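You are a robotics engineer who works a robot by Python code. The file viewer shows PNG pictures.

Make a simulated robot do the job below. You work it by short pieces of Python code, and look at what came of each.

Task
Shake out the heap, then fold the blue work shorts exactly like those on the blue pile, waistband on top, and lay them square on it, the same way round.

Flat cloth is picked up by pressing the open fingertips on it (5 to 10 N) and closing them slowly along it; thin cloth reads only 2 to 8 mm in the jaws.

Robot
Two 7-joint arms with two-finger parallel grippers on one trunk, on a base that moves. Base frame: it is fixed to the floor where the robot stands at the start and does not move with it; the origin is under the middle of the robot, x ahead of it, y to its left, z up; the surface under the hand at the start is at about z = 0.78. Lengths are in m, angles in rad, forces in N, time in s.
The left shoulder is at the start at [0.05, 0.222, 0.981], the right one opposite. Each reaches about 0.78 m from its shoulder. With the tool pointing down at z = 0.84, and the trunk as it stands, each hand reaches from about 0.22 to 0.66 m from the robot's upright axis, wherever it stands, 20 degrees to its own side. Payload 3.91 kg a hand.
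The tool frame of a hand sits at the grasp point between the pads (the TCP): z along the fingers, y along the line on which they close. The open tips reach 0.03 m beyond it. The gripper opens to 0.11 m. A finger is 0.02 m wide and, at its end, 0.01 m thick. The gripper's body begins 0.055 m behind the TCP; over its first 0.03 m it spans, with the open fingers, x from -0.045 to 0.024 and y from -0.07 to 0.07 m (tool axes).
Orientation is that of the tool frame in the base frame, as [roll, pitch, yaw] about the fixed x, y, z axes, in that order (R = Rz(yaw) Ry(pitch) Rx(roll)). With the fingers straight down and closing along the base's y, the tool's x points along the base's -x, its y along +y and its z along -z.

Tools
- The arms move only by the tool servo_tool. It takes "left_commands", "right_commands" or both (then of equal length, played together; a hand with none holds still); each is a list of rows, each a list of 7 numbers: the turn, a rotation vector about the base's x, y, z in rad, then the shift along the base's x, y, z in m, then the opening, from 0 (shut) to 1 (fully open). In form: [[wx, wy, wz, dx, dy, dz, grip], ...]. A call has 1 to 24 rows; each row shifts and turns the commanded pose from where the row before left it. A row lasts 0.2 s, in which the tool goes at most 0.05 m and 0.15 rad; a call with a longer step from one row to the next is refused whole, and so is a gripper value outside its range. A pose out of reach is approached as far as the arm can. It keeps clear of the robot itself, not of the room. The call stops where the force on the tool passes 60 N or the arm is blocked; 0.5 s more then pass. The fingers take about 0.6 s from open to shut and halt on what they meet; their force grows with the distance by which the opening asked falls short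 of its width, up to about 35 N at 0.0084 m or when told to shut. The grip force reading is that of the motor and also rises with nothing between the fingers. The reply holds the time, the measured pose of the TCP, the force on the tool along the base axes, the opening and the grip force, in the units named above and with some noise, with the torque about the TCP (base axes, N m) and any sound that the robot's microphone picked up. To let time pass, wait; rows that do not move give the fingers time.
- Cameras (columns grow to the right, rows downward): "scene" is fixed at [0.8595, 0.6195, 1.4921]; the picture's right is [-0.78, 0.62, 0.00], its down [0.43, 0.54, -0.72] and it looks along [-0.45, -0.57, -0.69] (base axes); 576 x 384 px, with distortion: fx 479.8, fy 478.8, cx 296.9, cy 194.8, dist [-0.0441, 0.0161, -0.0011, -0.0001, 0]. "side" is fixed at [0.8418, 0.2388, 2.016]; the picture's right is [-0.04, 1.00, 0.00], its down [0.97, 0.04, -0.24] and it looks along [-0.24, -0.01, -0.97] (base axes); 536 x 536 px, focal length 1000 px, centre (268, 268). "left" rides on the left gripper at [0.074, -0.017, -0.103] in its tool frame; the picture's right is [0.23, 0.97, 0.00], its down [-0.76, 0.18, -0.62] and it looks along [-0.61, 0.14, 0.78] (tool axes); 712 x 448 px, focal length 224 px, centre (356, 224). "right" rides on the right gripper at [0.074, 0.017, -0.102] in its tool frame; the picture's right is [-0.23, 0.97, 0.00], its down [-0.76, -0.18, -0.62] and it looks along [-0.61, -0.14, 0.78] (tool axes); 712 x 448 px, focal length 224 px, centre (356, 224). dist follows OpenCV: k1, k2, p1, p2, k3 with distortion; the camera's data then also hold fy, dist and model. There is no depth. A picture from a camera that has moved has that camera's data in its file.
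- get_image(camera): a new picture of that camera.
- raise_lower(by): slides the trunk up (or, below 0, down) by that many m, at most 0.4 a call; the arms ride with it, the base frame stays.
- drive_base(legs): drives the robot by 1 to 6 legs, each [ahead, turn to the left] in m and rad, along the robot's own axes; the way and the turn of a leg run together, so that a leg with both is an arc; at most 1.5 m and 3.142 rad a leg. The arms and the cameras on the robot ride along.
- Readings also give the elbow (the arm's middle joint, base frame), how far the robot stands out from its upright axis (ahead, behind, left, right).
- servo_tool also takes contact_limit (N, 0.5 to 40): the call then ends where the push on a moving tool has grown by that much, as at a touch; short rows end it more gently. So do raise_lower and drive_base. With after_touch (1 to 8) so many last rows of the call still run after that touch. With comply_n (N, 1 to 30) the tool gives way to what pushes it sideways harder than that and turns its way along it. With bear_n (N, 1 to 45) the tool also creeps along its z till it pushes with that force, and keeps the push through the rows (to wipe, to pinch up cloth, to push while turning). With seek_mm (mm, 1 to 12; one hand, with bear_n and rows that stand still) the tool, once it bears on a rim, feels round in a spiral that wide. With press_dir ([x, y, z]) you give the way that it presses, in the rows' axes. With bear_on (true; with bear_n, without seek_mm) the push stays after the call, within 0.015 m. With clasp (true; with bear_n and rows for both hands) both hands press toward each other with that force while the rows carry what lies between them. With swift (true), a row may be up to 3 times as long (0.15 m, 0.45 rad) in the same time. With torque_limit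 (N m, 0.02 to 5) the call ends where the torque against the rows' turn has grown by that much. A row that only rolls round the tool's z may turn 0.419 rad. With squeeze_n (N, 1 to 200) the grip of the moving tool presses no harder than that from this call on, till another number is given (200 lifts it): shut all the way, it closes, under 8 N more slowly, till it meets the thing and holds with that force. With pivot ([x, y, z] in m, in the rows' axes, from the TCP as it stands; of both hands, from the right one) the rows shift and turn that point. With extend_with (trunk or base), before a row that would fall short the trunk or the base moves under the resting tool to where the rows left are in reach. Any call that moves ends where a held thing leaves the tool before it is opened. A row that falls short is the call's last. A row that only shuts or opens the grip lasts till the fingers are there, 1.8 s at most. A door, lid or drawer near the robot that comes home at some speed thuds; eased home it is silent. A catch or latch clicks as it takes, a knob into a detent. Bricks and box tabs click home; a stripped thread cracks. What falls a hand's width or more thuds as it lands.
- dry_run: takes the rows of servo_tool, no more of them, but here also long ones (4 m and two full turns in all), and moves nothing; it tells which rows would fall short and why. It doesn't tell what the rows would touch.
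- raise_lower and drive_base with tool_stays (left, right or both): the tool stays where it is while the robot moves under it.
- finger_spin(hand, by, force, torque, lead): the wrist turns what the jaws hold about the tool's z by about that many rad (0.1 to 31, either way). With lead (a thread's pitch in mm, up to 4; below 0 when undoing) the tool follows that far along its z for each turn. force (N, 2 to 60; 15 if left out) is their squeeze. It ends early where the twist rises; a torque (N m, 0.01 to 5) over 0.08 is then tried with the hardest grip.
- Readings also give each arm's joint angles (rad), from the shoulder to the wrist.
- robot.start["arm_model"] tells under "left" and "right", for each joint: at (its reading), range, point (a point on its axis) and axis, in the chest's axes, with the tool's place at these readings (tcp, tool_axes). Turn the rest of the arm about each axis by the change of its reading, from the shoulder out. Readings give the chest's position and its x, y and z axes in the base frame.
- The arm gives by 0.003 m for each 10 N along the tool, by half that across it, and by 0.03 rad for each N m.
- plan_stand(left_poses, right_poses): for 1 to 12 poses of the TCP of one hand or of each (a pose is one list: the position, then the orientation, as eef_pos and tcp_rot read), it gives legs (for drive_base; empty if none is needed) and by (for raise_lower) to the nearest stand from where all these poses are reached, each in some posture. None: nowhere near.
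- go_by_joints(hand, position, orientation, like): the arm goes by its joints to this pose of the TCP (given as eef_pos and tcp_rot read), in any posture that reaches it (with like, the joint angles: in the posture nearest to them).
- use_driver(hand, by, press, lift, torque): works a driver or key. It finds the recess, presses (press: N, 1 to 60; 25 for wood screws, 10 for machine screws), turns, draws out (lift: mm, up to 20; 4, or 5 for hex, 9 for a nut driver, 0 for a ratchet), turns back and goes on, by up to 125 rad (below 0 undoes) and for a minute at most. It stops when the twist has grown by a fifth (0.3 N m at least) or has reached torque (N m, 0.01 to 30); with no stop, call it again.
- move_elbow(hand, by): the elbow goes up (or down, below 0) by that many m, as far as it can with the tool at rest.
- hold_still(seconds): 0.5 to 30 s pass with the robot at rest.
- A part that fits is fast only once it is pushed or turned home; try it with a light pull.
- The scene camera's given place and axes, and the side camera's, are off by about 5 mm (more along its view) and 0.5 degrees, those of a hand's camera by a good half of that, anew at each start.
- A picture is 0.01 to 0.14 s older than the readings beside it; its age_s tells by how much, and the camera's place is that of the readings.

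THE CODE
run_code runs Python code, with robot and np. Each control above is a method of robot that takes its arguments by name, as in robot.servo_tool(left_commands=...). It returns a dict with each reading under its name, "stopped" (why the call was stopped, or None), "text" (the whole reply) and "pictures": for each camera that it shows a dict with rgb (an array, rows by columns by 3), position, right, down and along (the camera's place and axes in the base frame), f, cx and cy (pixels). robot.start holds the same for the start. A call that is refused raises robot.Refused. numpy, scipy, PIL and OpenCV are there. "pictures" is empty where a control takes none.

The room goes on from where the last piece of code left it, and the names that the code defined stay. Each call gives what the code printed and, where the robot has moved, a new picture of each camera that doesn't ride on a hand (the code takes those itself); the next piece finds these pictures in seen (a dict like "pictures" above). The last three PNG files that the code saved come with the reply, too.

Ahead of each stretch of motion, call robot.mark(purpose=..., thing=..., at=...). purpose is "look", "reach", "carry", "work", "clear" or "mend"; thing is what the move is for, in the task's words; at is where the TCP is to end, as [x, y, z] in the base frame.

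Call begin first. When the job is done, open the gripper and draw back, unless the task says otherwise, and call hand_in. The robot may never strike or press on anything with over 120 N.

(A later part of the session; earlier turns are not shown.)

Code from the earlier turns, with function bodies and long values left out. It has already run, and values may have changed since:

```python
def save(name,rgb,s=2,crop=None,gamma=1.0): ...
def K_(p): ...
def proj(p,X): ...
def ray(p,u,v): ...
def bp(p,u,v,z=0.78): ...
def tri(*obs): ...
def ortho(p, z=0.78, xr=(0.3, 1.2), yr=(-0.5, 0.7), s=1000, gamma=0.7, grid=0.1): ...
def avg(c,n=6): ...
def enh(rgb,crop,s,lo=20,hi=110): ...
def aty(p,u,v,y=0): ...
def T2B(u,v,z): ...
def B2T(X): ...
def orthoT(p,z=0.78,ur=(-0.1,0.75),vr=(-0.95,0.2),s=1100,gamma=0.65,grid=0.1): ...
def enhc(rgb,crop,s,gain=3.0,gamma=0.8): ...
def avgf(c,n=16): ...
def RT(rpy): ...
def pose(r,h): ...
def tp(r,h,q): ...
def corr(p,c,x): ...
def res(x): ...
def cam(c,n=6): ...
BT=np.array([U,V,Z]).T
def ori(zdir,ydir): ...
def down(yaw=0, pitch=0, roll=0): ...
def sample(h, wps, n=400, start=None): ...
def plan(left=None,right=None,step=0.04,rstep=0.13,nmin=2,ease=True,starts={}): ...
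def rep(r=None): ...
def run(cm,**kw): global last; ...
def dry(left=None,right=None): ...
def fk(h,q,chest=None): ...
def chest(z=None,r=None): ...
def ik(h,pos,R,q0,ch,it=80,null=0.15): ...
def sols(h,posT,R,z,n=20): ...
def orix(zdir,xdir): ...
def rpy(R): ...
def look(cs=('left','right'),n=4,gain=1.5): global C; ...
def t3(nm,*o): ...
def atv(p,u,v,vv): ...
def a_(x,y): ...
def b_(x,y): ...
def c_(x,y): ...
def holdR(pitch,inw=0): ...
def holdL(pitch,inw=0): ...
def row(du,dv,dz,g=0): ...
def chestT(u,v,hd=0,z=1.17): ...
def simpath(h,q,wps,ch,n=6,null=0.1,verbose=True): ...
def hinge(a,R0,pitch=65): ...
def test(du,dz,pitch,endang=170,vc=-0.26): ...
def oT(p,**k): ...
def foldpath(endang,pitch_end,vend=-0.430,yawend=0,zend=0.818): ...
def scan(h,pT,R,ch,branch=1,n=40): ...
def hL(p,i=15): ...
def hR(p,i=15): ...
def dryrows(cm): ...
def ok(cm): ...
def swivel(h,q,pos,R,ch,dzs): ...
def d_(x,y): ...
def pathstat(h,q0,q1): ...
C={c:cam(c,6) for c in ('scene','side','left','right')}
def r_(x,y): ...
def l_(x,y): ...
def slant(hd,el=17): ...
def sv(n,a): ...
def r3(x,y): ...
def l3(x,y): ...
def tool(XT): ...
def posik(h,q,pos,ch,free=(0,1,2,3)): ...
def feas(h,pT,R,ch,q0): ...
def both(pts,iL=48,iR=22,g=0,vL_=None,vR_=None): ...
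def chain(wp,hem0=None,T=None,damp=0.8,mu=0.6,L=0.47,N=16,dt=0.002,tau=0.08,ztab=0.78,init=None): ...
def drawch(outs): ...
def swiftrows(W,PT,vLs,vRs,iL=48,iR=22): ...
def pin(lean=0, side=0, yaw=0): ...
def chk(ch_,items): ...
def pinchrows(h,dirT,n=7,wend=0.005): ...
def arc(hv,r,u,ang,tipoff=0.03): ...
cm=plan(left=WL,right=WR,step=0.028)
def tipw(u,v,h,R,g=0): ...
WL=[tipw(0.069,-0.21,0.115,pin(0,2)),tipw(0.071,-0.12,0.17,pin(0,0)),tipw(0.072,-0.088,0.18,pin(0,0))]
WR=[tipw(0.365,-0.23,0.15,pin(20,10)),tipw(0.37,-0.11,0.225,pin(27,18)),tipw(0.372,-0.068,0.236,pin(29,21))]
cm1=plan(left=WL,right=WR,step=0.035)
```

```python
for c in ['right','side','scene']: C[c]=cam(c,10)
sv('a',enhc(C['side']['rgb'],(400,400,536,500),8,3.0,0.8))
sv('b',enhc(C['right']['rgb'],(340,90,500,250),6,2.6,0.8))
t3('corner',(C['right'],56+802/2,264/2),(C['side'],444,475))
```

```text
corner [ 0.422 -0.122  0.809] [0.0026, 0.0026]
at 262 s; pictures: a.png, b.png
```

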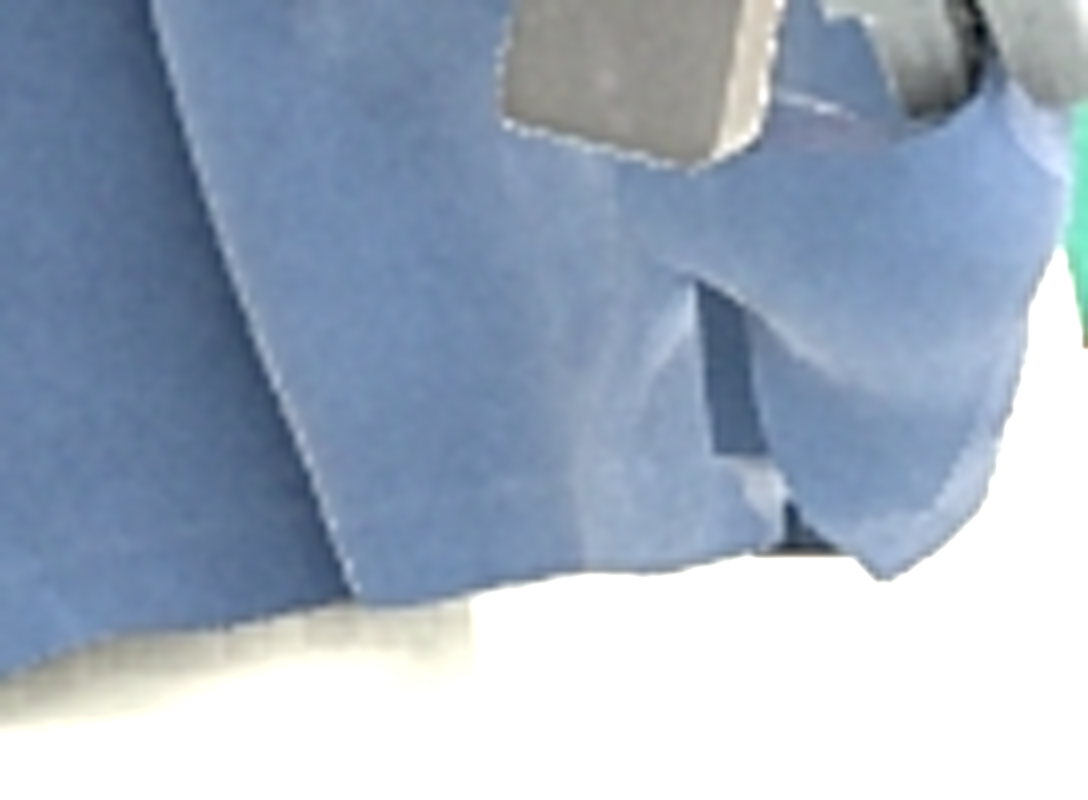

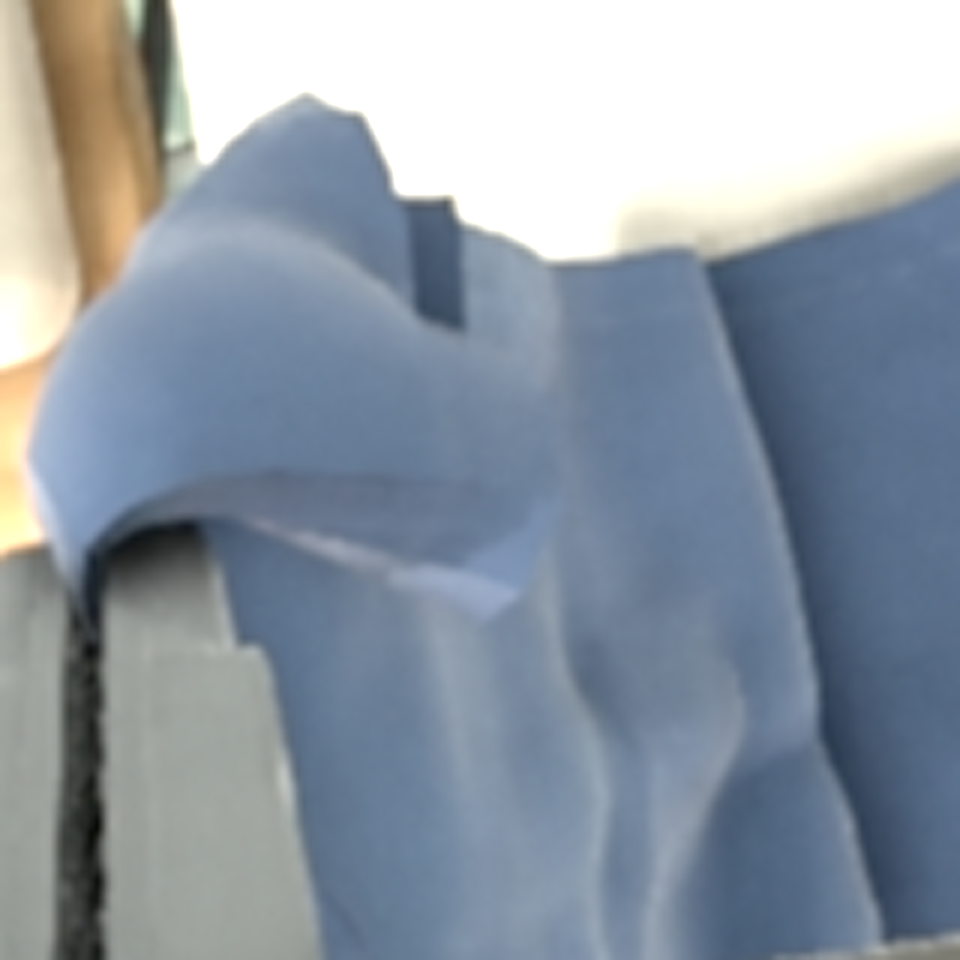

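```python
WL=[tipw(0.069,-0.066,0.178,pin(0,0)),tipw(0.069,-0.10,0.18,pin(0,0)),tipw(0.069,-0.125,0.163,pin(0,0)),tipw(0.069,-0.18,0.111,pin(0,1)),tipw(0.069,-0.237,0.058,pin(0,2)),tipw(0.069,-0.272,0.026,pin(0,2))]
WR=[tipw(0.377,-0.036,0.228,pin(30,23)),tipw(0.375,-0.10,0.226,pin(28,18)),tipw(0.373,-0.133,0.206,pin(26,16)),tipw(0.371,-0.198,0.141,pin(21,11)),tipw(0.369,-0.268,0.073,pin(16,7)),tipw(0.368,-0.312,0.032,pin(12,4))]
cm1=plan(left=WL,right=WR,step=0.025)
if ok(cm1):
    run(cm1); rep()
    for c in ['left','right','side','scene']: C[c]=cam(c,4)
    sv('top',oT(C['side'],z=0.785,ur=(-0.08,0.52),vr=(-0.5,0.05),s=1600,gain=2.2))
    sv('r',enhc(C['right']['rgb'],(56,0,656,300),2,2.0,0.8))
    sv('s',enhc(C['scene']['rgb'],(120,180,480,384),3.3,2.2,0.8))
```

```text
every row is in reach
["left joints allow a turn about the tool's z of: [4.538, -2.094]", "right joints allow a turn about the tool's z of: [2.094, -3.84]"]
t 265.3 stopped None chest z 1.2159
left T [ 0.069 -0.273  0.841] z [-0.003  0.025 -1.   ] y [ 0.005 -1.    -0.025] F [0.8, 1.6, -2.1] w 0.0045 gf 9.6 q [1.084, 0.056, -1.719, 1.655, -2.072, 1.478, 1.477] elb [0.024 0.004 1.074]
right T [ 0.362 -0.315  0.847] z [ 0.212  0.068 -0.975] y [-0.004 -0.998 -0.07 ] F [-1.9, 2.6, -0.4] w 0.0024 gf 35.3 q [1.346, 0.389, -1.845, 1.052, -1.728, 0.974, 0.972] elb [ 0.14  -0.52   1.148]
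at 265 s; pictures: scene, side, top.png, r.png, s.png
```

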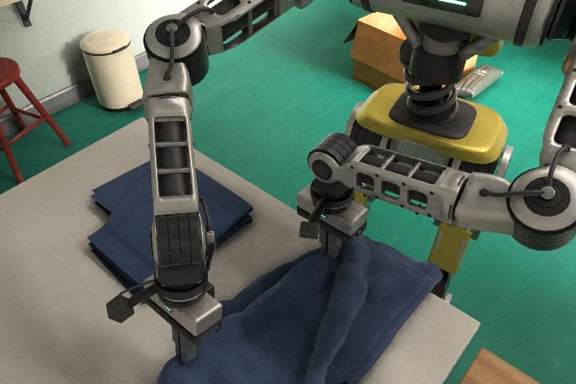

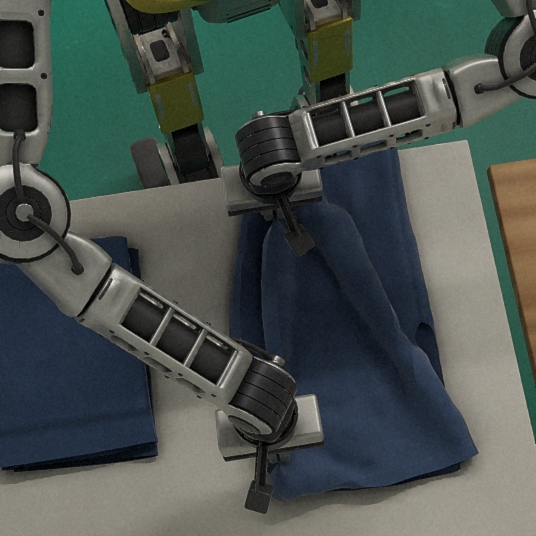

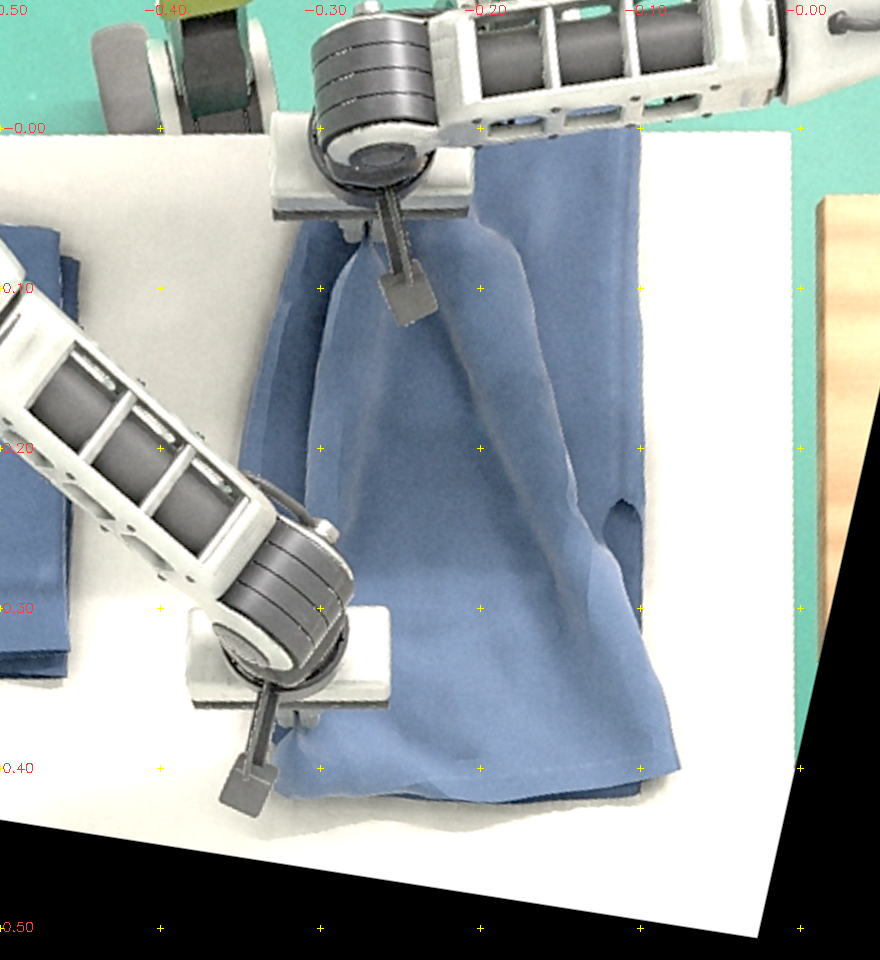

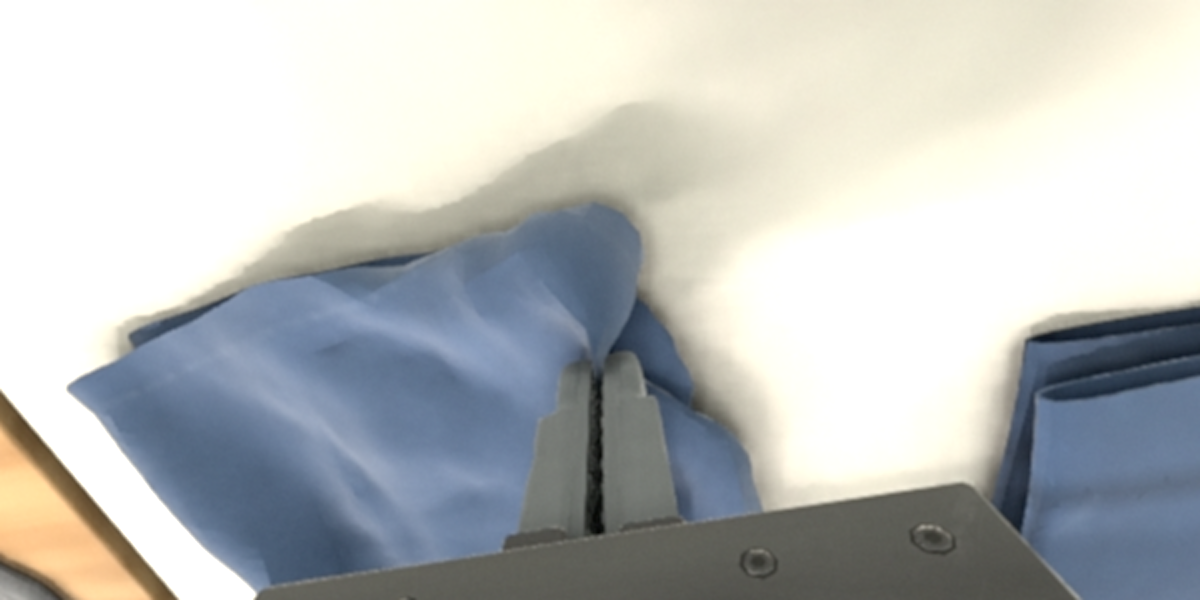

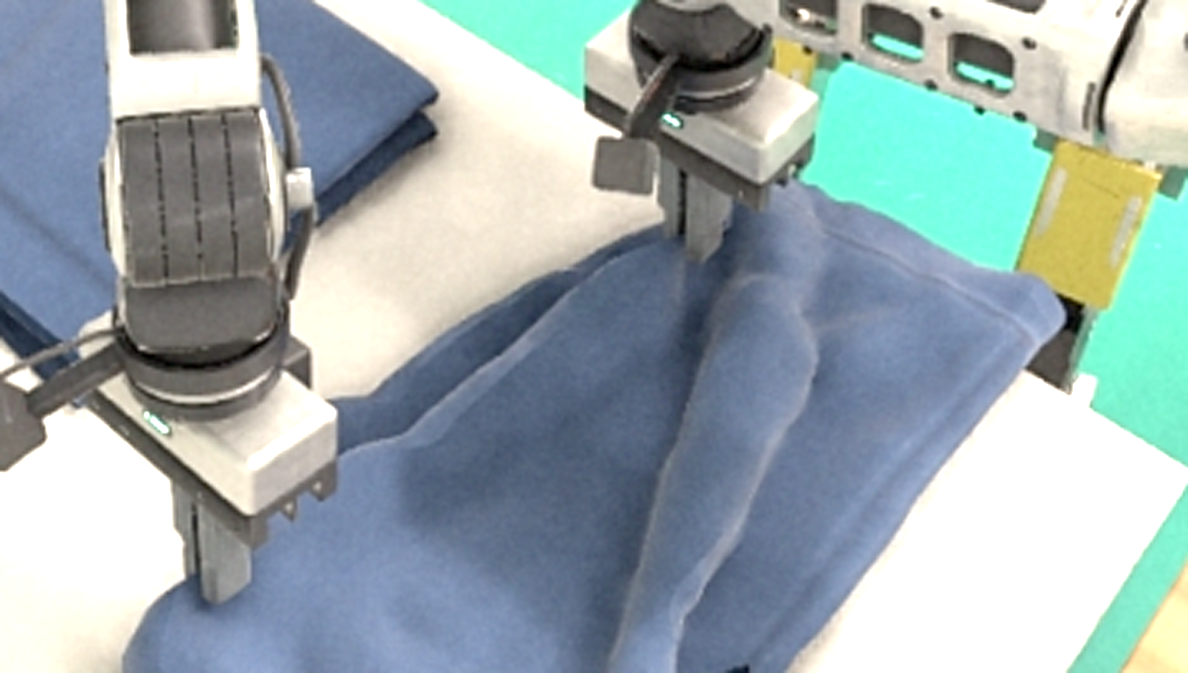

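```python
cm1=plan(left=[tipw(0.067,-0.295,0.016,pin(0,2))],right=[tipw(0.369,-0.345,0.022,pin(12,4))],step=0.012)
if ok(cm1):
    run(cm1); rep()
    for c in ['left','right','side','scene']: C[c]=cam(c,4)
    sv('top',oT(C['side'],z=0.785,ur=(-0.08,0.52),vr=(-0.5,0.05),s=1600,gain=2.2))
    sv('r',enhc(C['right']['rgb'],(56,0,656,300),2,2.0,0.8))
    sv('s',enhc(C['scene']['rgb'],(120,180,480,384),3.3,2.2,0.8))
```

```text
every row is in reach
["left joints allow a turn about the tool's z of: [4.538, -1.92]", "right joints allow a turn about the tool's z of: [2.094, -3.84]"]
t 266.7 stopped None chest z 1.2169
left T [ 0.067 -0.297  0.831] z [-0.002  0.037 -0.999] y [-0.004 -0.999 -0.037] F [0.4, 1.4, 0.0] w 0.0045 gf 10.0 q [1.059, -0.031, -1.738, 1.564, -2.087, 1.475, 1.477] elb [ 0.024 -0.022  1.069]
right T [ 0.363 -0.347  0.836] z [ 0.205  0.065 -0.977] y [ 0.003 -0.998 -0.066] F [-1.0, 1.7, -0.4] w 0.0024 gf 34.9 q [1.34, 0.454, -1.874, 1.07, -1.7, 0.934, 0.916] elb [ 0.136 -0.54   1.148]
at 267 s; pictures: scene, side, top.png, r.png, s.png
```

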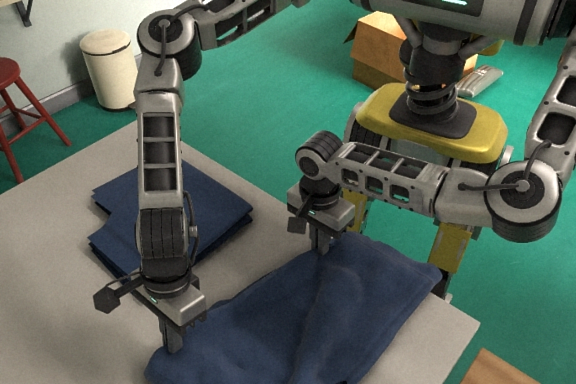

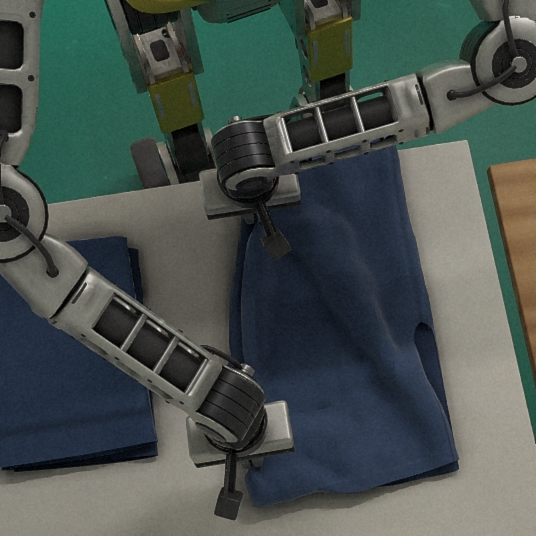

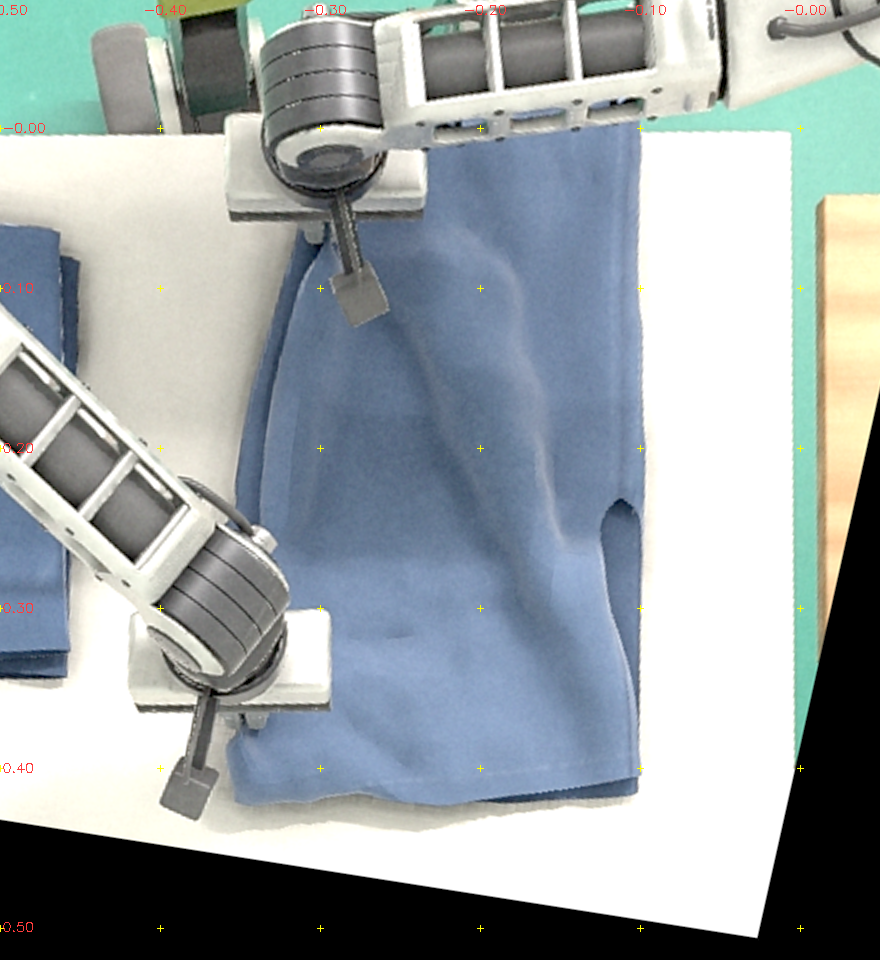

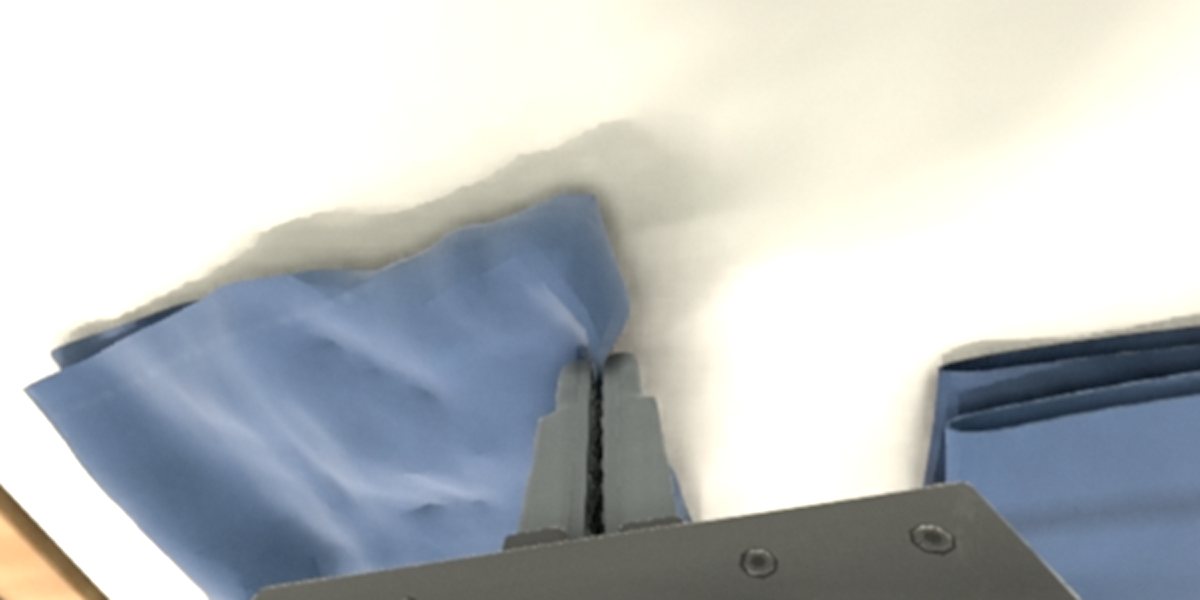

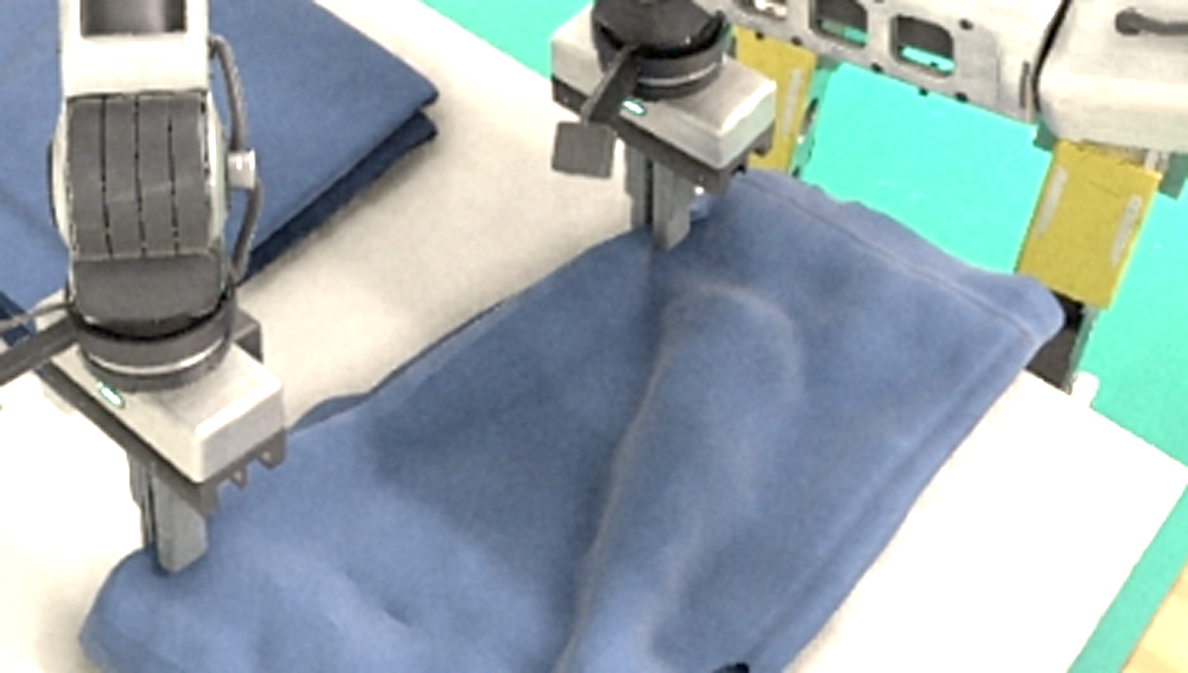

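```python
cm1=plan(left=[tipw(0.066,-0.303,0.007,pin(0,2))],right=[tipw(0.371,-0.354,0.018,pin(12,4))],step=0.012)
run(cm1)
robot.mark(purpose='mend',thing='folded-in hem corner of the lower leg: peel the upper corner back',at=T2B(0.295,-0.247,0.84).tolist())
run({'left_commands':[row(0,0,0.001,0.12),row(0,0,0.002,0.25),row(0,0,0.004,0.33)]})
cm=plan(left=[tipw(0.06,-0.303,0.05,pin(0,2),0.35),tipw(0.035,-0.20,0.11,pin(0,0),0.35),tipw(0.02,-0.09,0.14,pin(0,0),0.35)],
        right=[tipw(0.355,-0.335,0.055,pin(12,4)),tipw(0.322,-0.28,0.075,pin(10,3)),tipw(0.30,-0.245,0.03,pin(8,2))],step=0.03)
if ok(cm):
    run(cm); rep()
    for c in ['left','right','side','scene']: C[c]=cam(c,4)
    sv('top',oT(C['side'],z=0.785,ur=(-0.08,0.52),vr=(-0.5,0.05),s=1600,gain=2.2))
    sv('r',enhc(C['right']['rgb'],(56,0,656,300),2,2.0,0.8))
    sv('s',enhc(C['scene']['rgb'],(120,180,480,384),3.3,2.2,0.8))
```

```text
["left joints allow a turn about the tool's z of: [4.538, -1.92]", "right joints allow a turn about the tool's z of: [2.094, -3.84]"]
["left joints allow a turn about the tool's z of: [4.538, -1.92]"]
every row is in reach
["left joints allow a turn about the tool's z of: [4.363, -1.745]", "right joints allow a turn about the tool's z of: [1.745, -4.189]"]
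t 271.4 stopped None chest z 1.2169
left T [ 0.02  -0.09   0.955] z [ 0.009  0.002 -1.   ] y [-0.005 -1.    -0.002] F [-0.2, 0.4, -1.3] w 0.0396 gf 0.0 q [1.239, 0.771, -1.531, 2.337, -1.883, 1.595, 1.358] elb [-0.06   0.188  1.144]
right T [ 0.295 -0.246  0.844] z [ 0.141  0.037 -0.989] y [-0.004 -0.999 -0.038] F [-0.4, 0.9, 1.1] w 0.0024 gf 35.0 q [1.356, 0.271, -1.878, 1.178, -1.761, 1.068, 1.211] elb [ 0.143 -0.485  1.149]
at 271 s; pictures: scene, side, top.png, r.png, s.png
```

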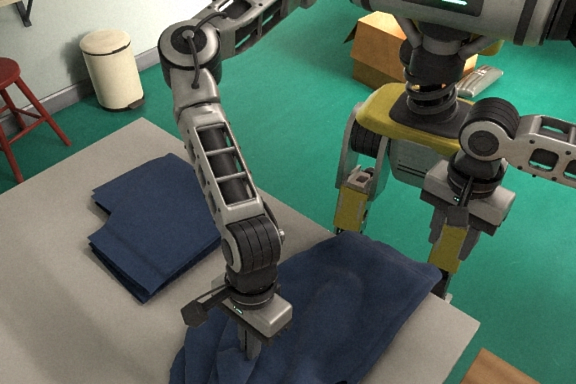

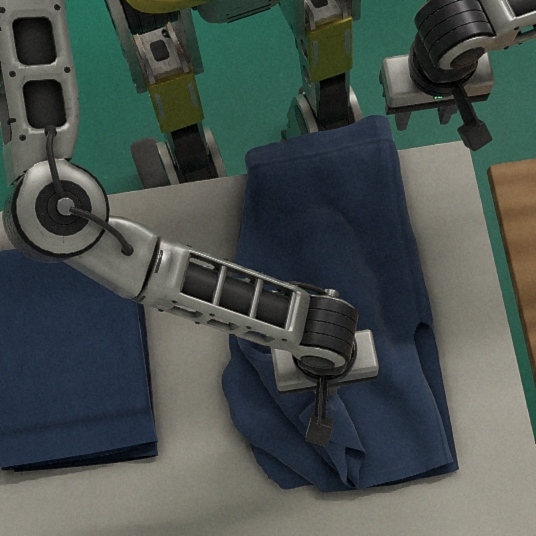

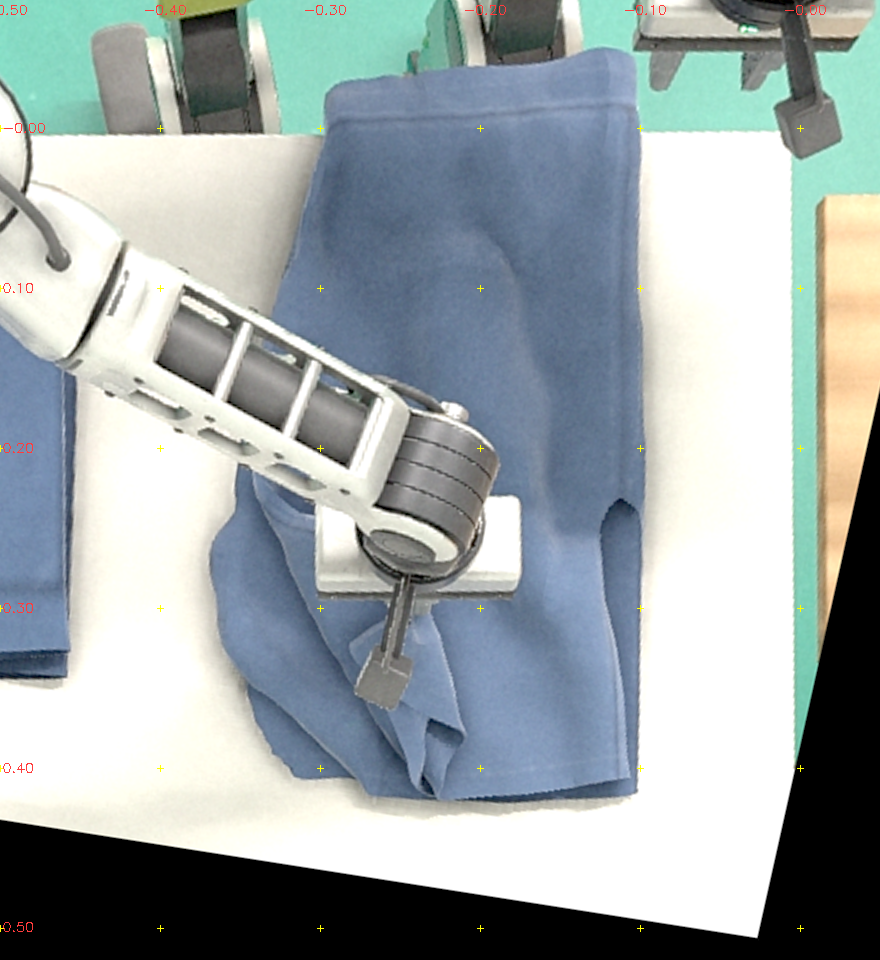

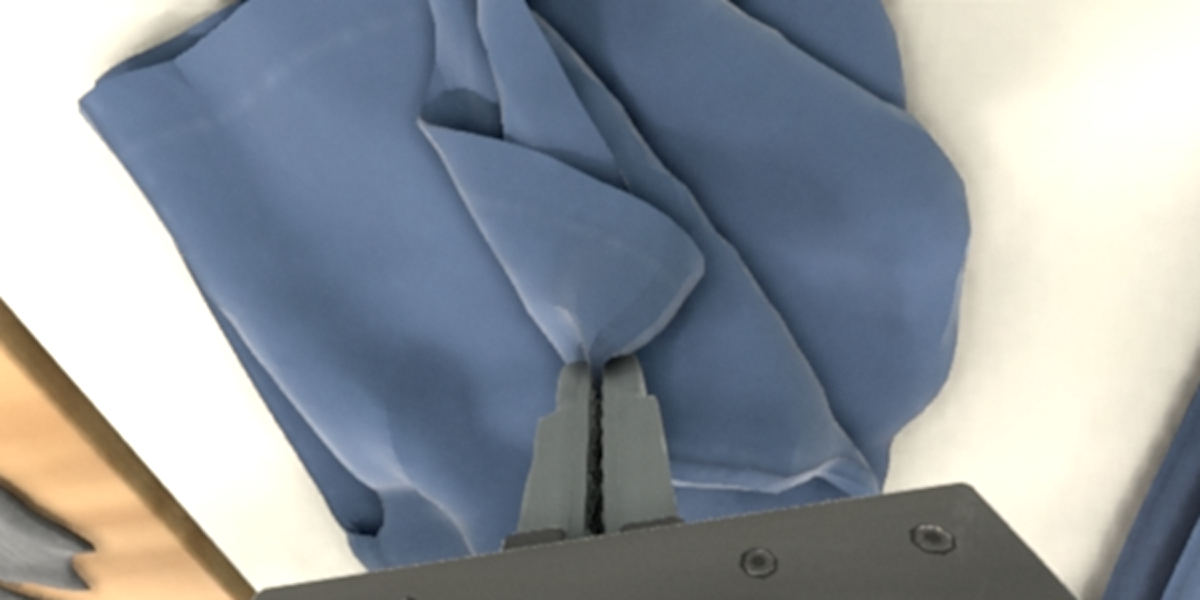

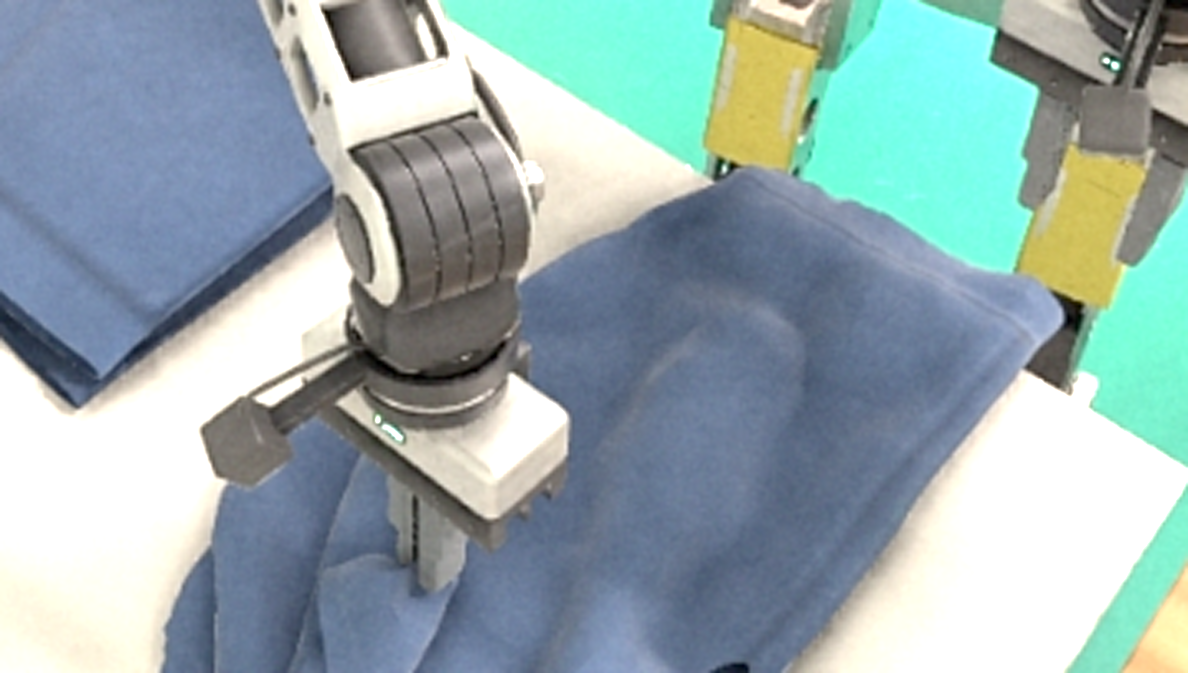

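```python
run({'right_commands':[row(0,0,-0.003,0.1),row(0,0,0,0.2),row(0,0,0.005,0.28)]})
robot.mark(purpose='mend',thing='folded-in hem corner of the lower leg',at=T2B(0.385,-0.32,0.815).tolist())
cm=plan(right=[tipw(0.31,-0.25,0.07,pin(8,2),0.28),tipw(0.36,-0.30,0.08,pin(10,2),0.1),tipw(0.392,-0.325,0.05,pin(12,4),0.0)],step=0.03)
if ok(cm):
    run(cm); rep()
    for c in ['right','side','scene']: C[c]=cam(c,6)
    sv('r',enhc(C['right']['rgb'],(156,20,556,290),3,2.2,0.8))
    sv('m',oT(C['right'],z=0.785,ur=(0.24,0.46),vr=(-0.42,-0.16),s=4000,gain=2.0,grid=0.02))
```

```text
["right joints allow a turn about the tool's z of: [1.745, -4.189]"]
every row is in reach
["right joints allow a turn about the tool's z of: [2.094, -3.84]"]
t 274.2 stopped None chest z 1.2161
left T [ 0.02  -0.09   0.955] z [ 0.009  0.002 -1.   ] y [-0.004 -1.    -0.002] F [0.7, -0.5, -1.1] w 0.0396 gf 0.2 q [1.258, 0.77, -1.548, 2.337, -1.874, 1.587, 1.363] elb [-0.058  0.187  1.147]
right T [ 0.386 -0.327  0.864] z [ 0.207  0.067 -0.976] y [ 0.    -0.998 -0.068] F [-1.1, 0.5, -0.4] w 0.0 gf 27.3 q [1.37, 0.37, -1.827, 0.935, -1.644, 1.004, 0.838] elb [ 0.142 -0.513  1.154]
at 274 s; pictures: scene, side, r.png, m.png
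```

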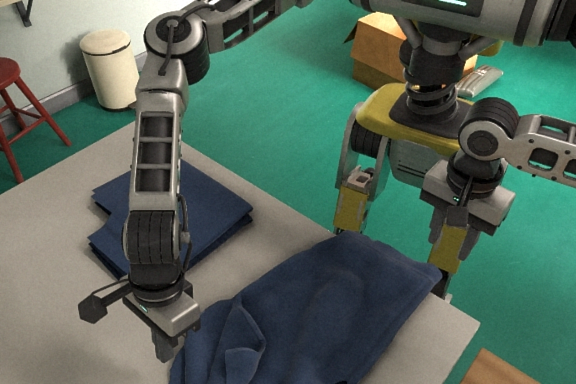

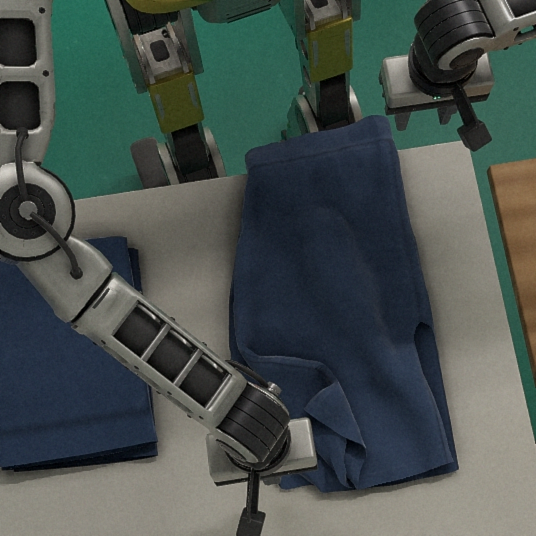

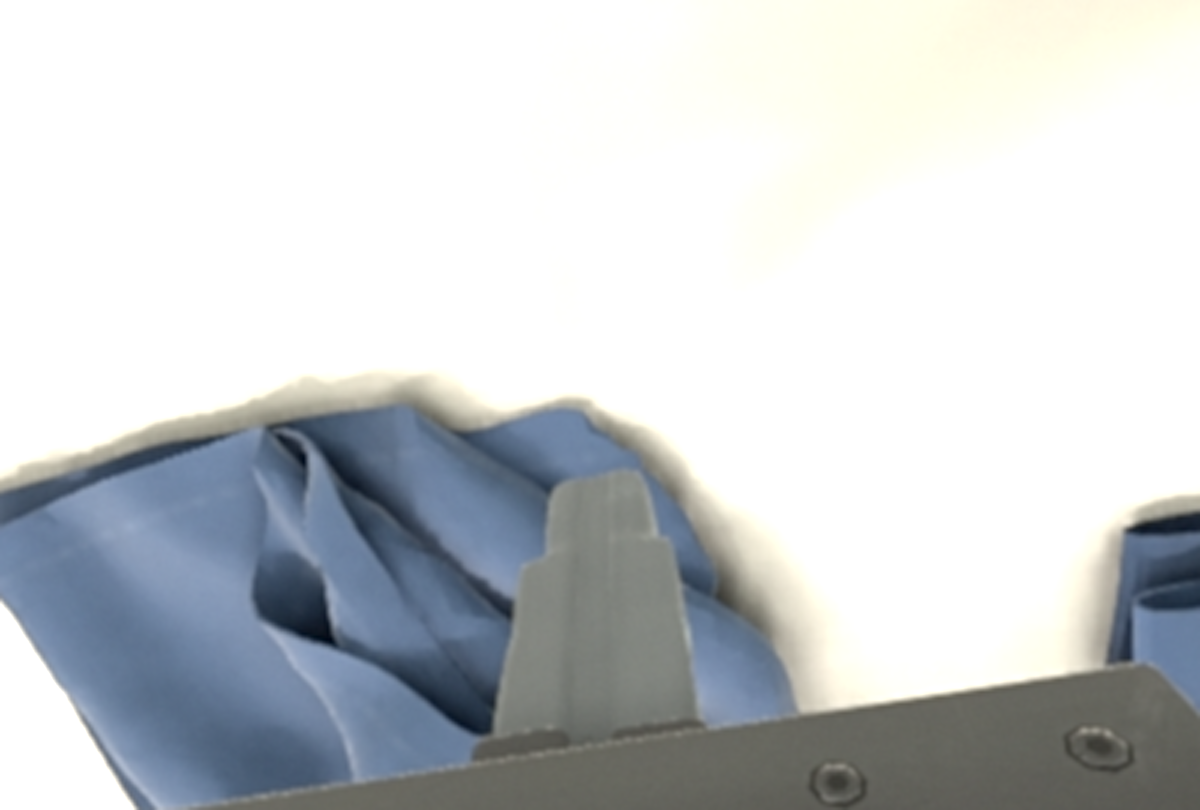

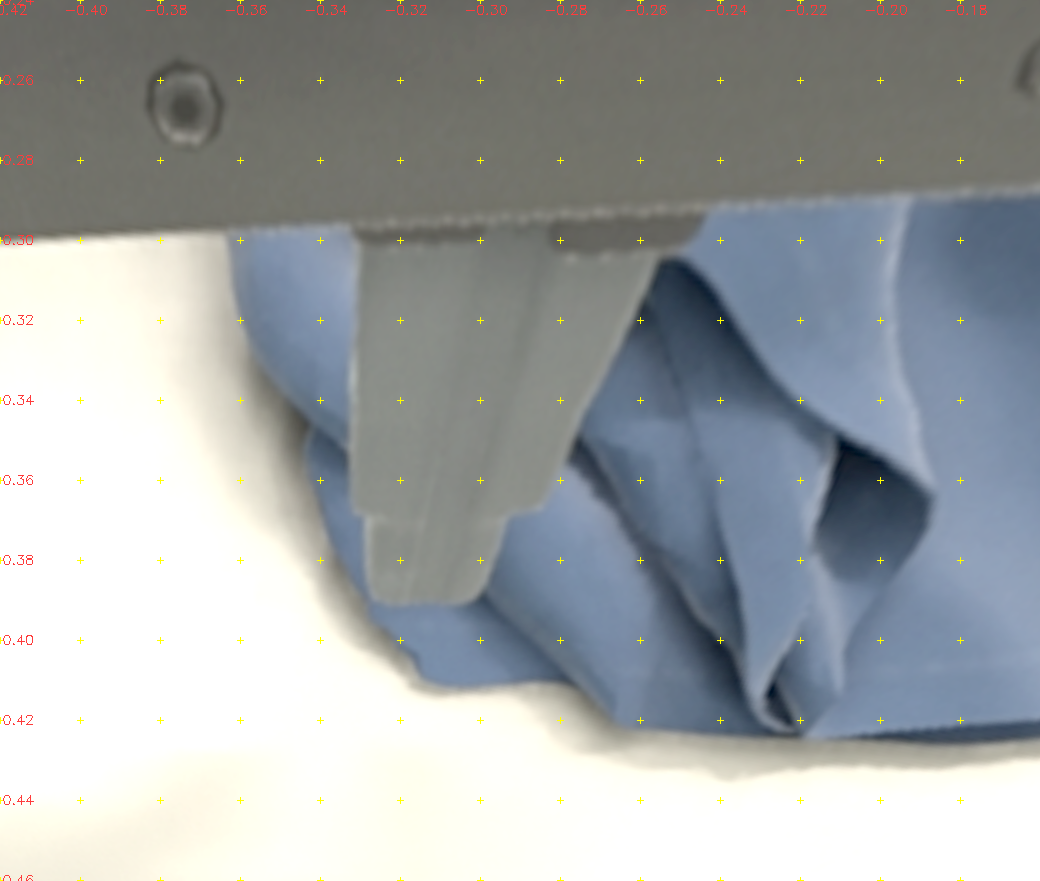

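```python
cm=plan(right=[tipw(0.392,-0.319,0.02,pin(12,2)),tipw(0.392,-0.317,0.003,pin(12,2))],step=0.02)
run(cm)
d=np.array([0.42,-0.907])*0.006
run({'right_commands':[row(0,0,0,0)]*4+[row(d[0],d[1],0,0)]*6},bear_n=4.5,press_dir=[0,0,-1]); rep()
for c in ['right','side','scene']: C[c]=cam(c,6)
sv('r',enhc(C['right']['rgb'],(156,20,556,290),3,2.2,0.8))
sv('top',oT(C['side'],z=0.785,ur=(-0.08,0.52),vr=(-0.5,0.05),s=1600,gain=2.2))
```

```text
["right joints allow a turn about the tool's z of: [2.094, -3.665]"]
["right joints allow a turn about the tool's z of: [2.269, -3.665]"]
t 277.8 stopped None chest z 1.2161
left T [ 0.02  -0.09   0.955] z [ 0.009  0.002 -1.   ] y [-0.004 -1.    -0.002] F [0.7, -0.5, -0.9] w 0.0396 gf 0.1 q [1.258, 0.77, -1.548, 2.337, -1.874, 1.587, 1.363] elb [-0.058  0.187  1.147]
right T [ 0.4   -0.349  0.814] z [ 0.212  0.043 -0.976] y [-0.001 -0.999 -0.045] F [-2.5, 2.9, 4.5] w 0.0 gf 27.1 q [1.251, 0.284, -1.805, 0.672, -1.618, 0.934, 0.667] elb [ 0.135 -0.49   1.12 ]
at 278 s; pictures: scene, side, r.png, top.png
```

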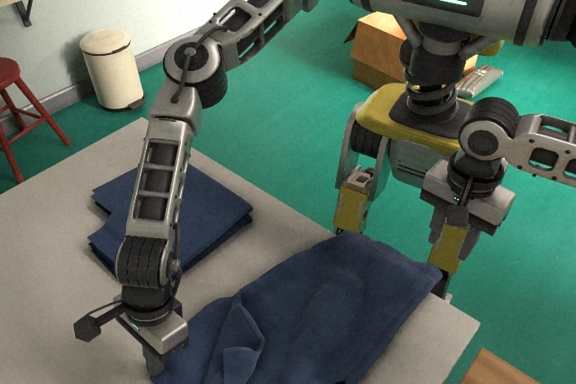

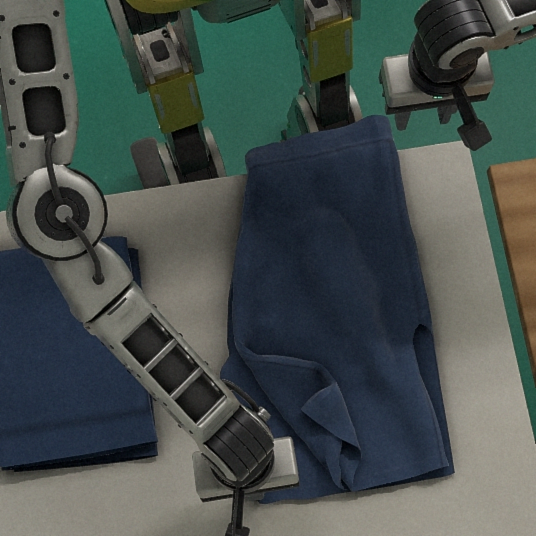

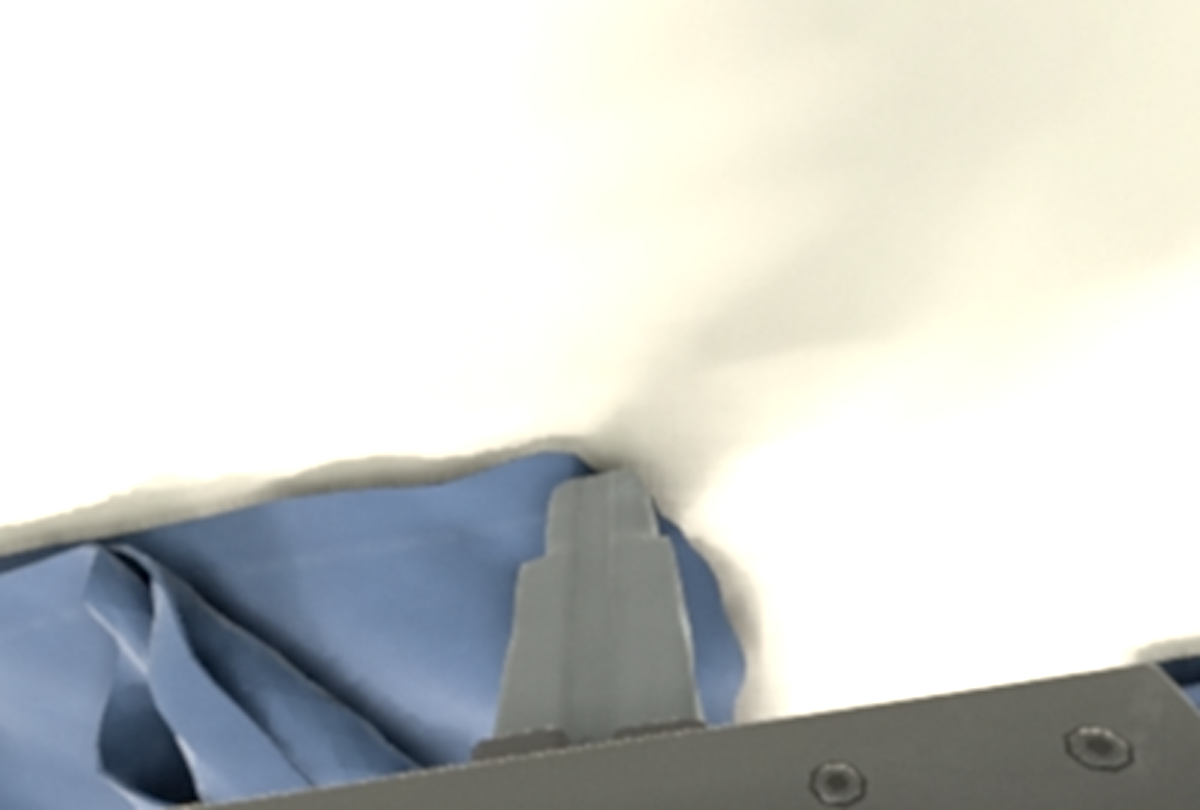

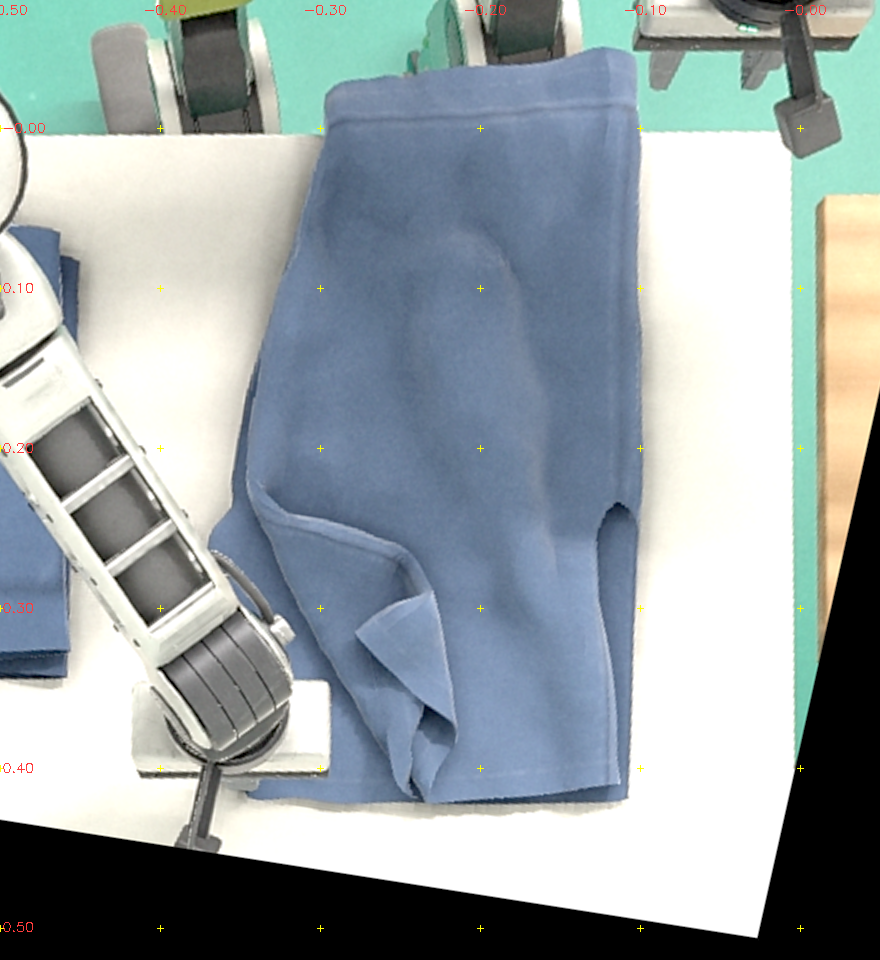

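```python
robot.mark(purpose='reach',thing='peeled-back hem corner of the upper leg',at=T2B(0.31,-0.26,0.83).tolist())
cm=plan(right=[tipw(0.404,-0.347,0.025,pin(12,2),0),tipw(0.375,-0.32,0.075,pin(11,2),0.3),tipw(0.335,-0.275,0.085,pin(10,2),0.45)],step=0.03)
if ok(cm):
    run(cm); rep()
    for c in ['right','side','scene']: C[c]=cam(c,8)
    sv('r',enhc(C['right']['rgb'],(156,0,556,290),3,2.2,0.8))
    sv('s',enhc(C['scene']['rgb'],(130,260,330,384),6,2.2,0.8))
    sv('top',oT(C['side'],z=0.785,ur=(0.15,0.5),vr=(-0.45,-0.05),s=2400,gain=2.2))
```

```text
every row is in reach
["right joints allow a turn about the tool's z of: [1.92, -4.014]"]
t 279.8 stopped None chest z 1.2161
left T [ 0.02  -0.091  0.955] z [ 0.007  0.002 -1.   ] y [-0.004 -1.    -0.002] F [0.7, -0.4, -0.6] w 0.0396 gf 0.1 q [1.258, 0.77, -1.548, 2.337, -1.874, 1.587, 1.363] elb [-0.058  0.187  1.147]
right T [ 0.33  -0.277  0.897] z [ 0.177  0.025 -0.984] y [-0.002 -1.    -0.026] F [0.3, 0.3, -0.6] w 0.0501 gf 0.1 q [1.456, 0.361, -1.847, 1.216, -1.723, 1.133, 1.129] elb [ 0.146 -0.51   1.178]
at 280 s; pictures: scene, side, r.png, s.png, top.png
```

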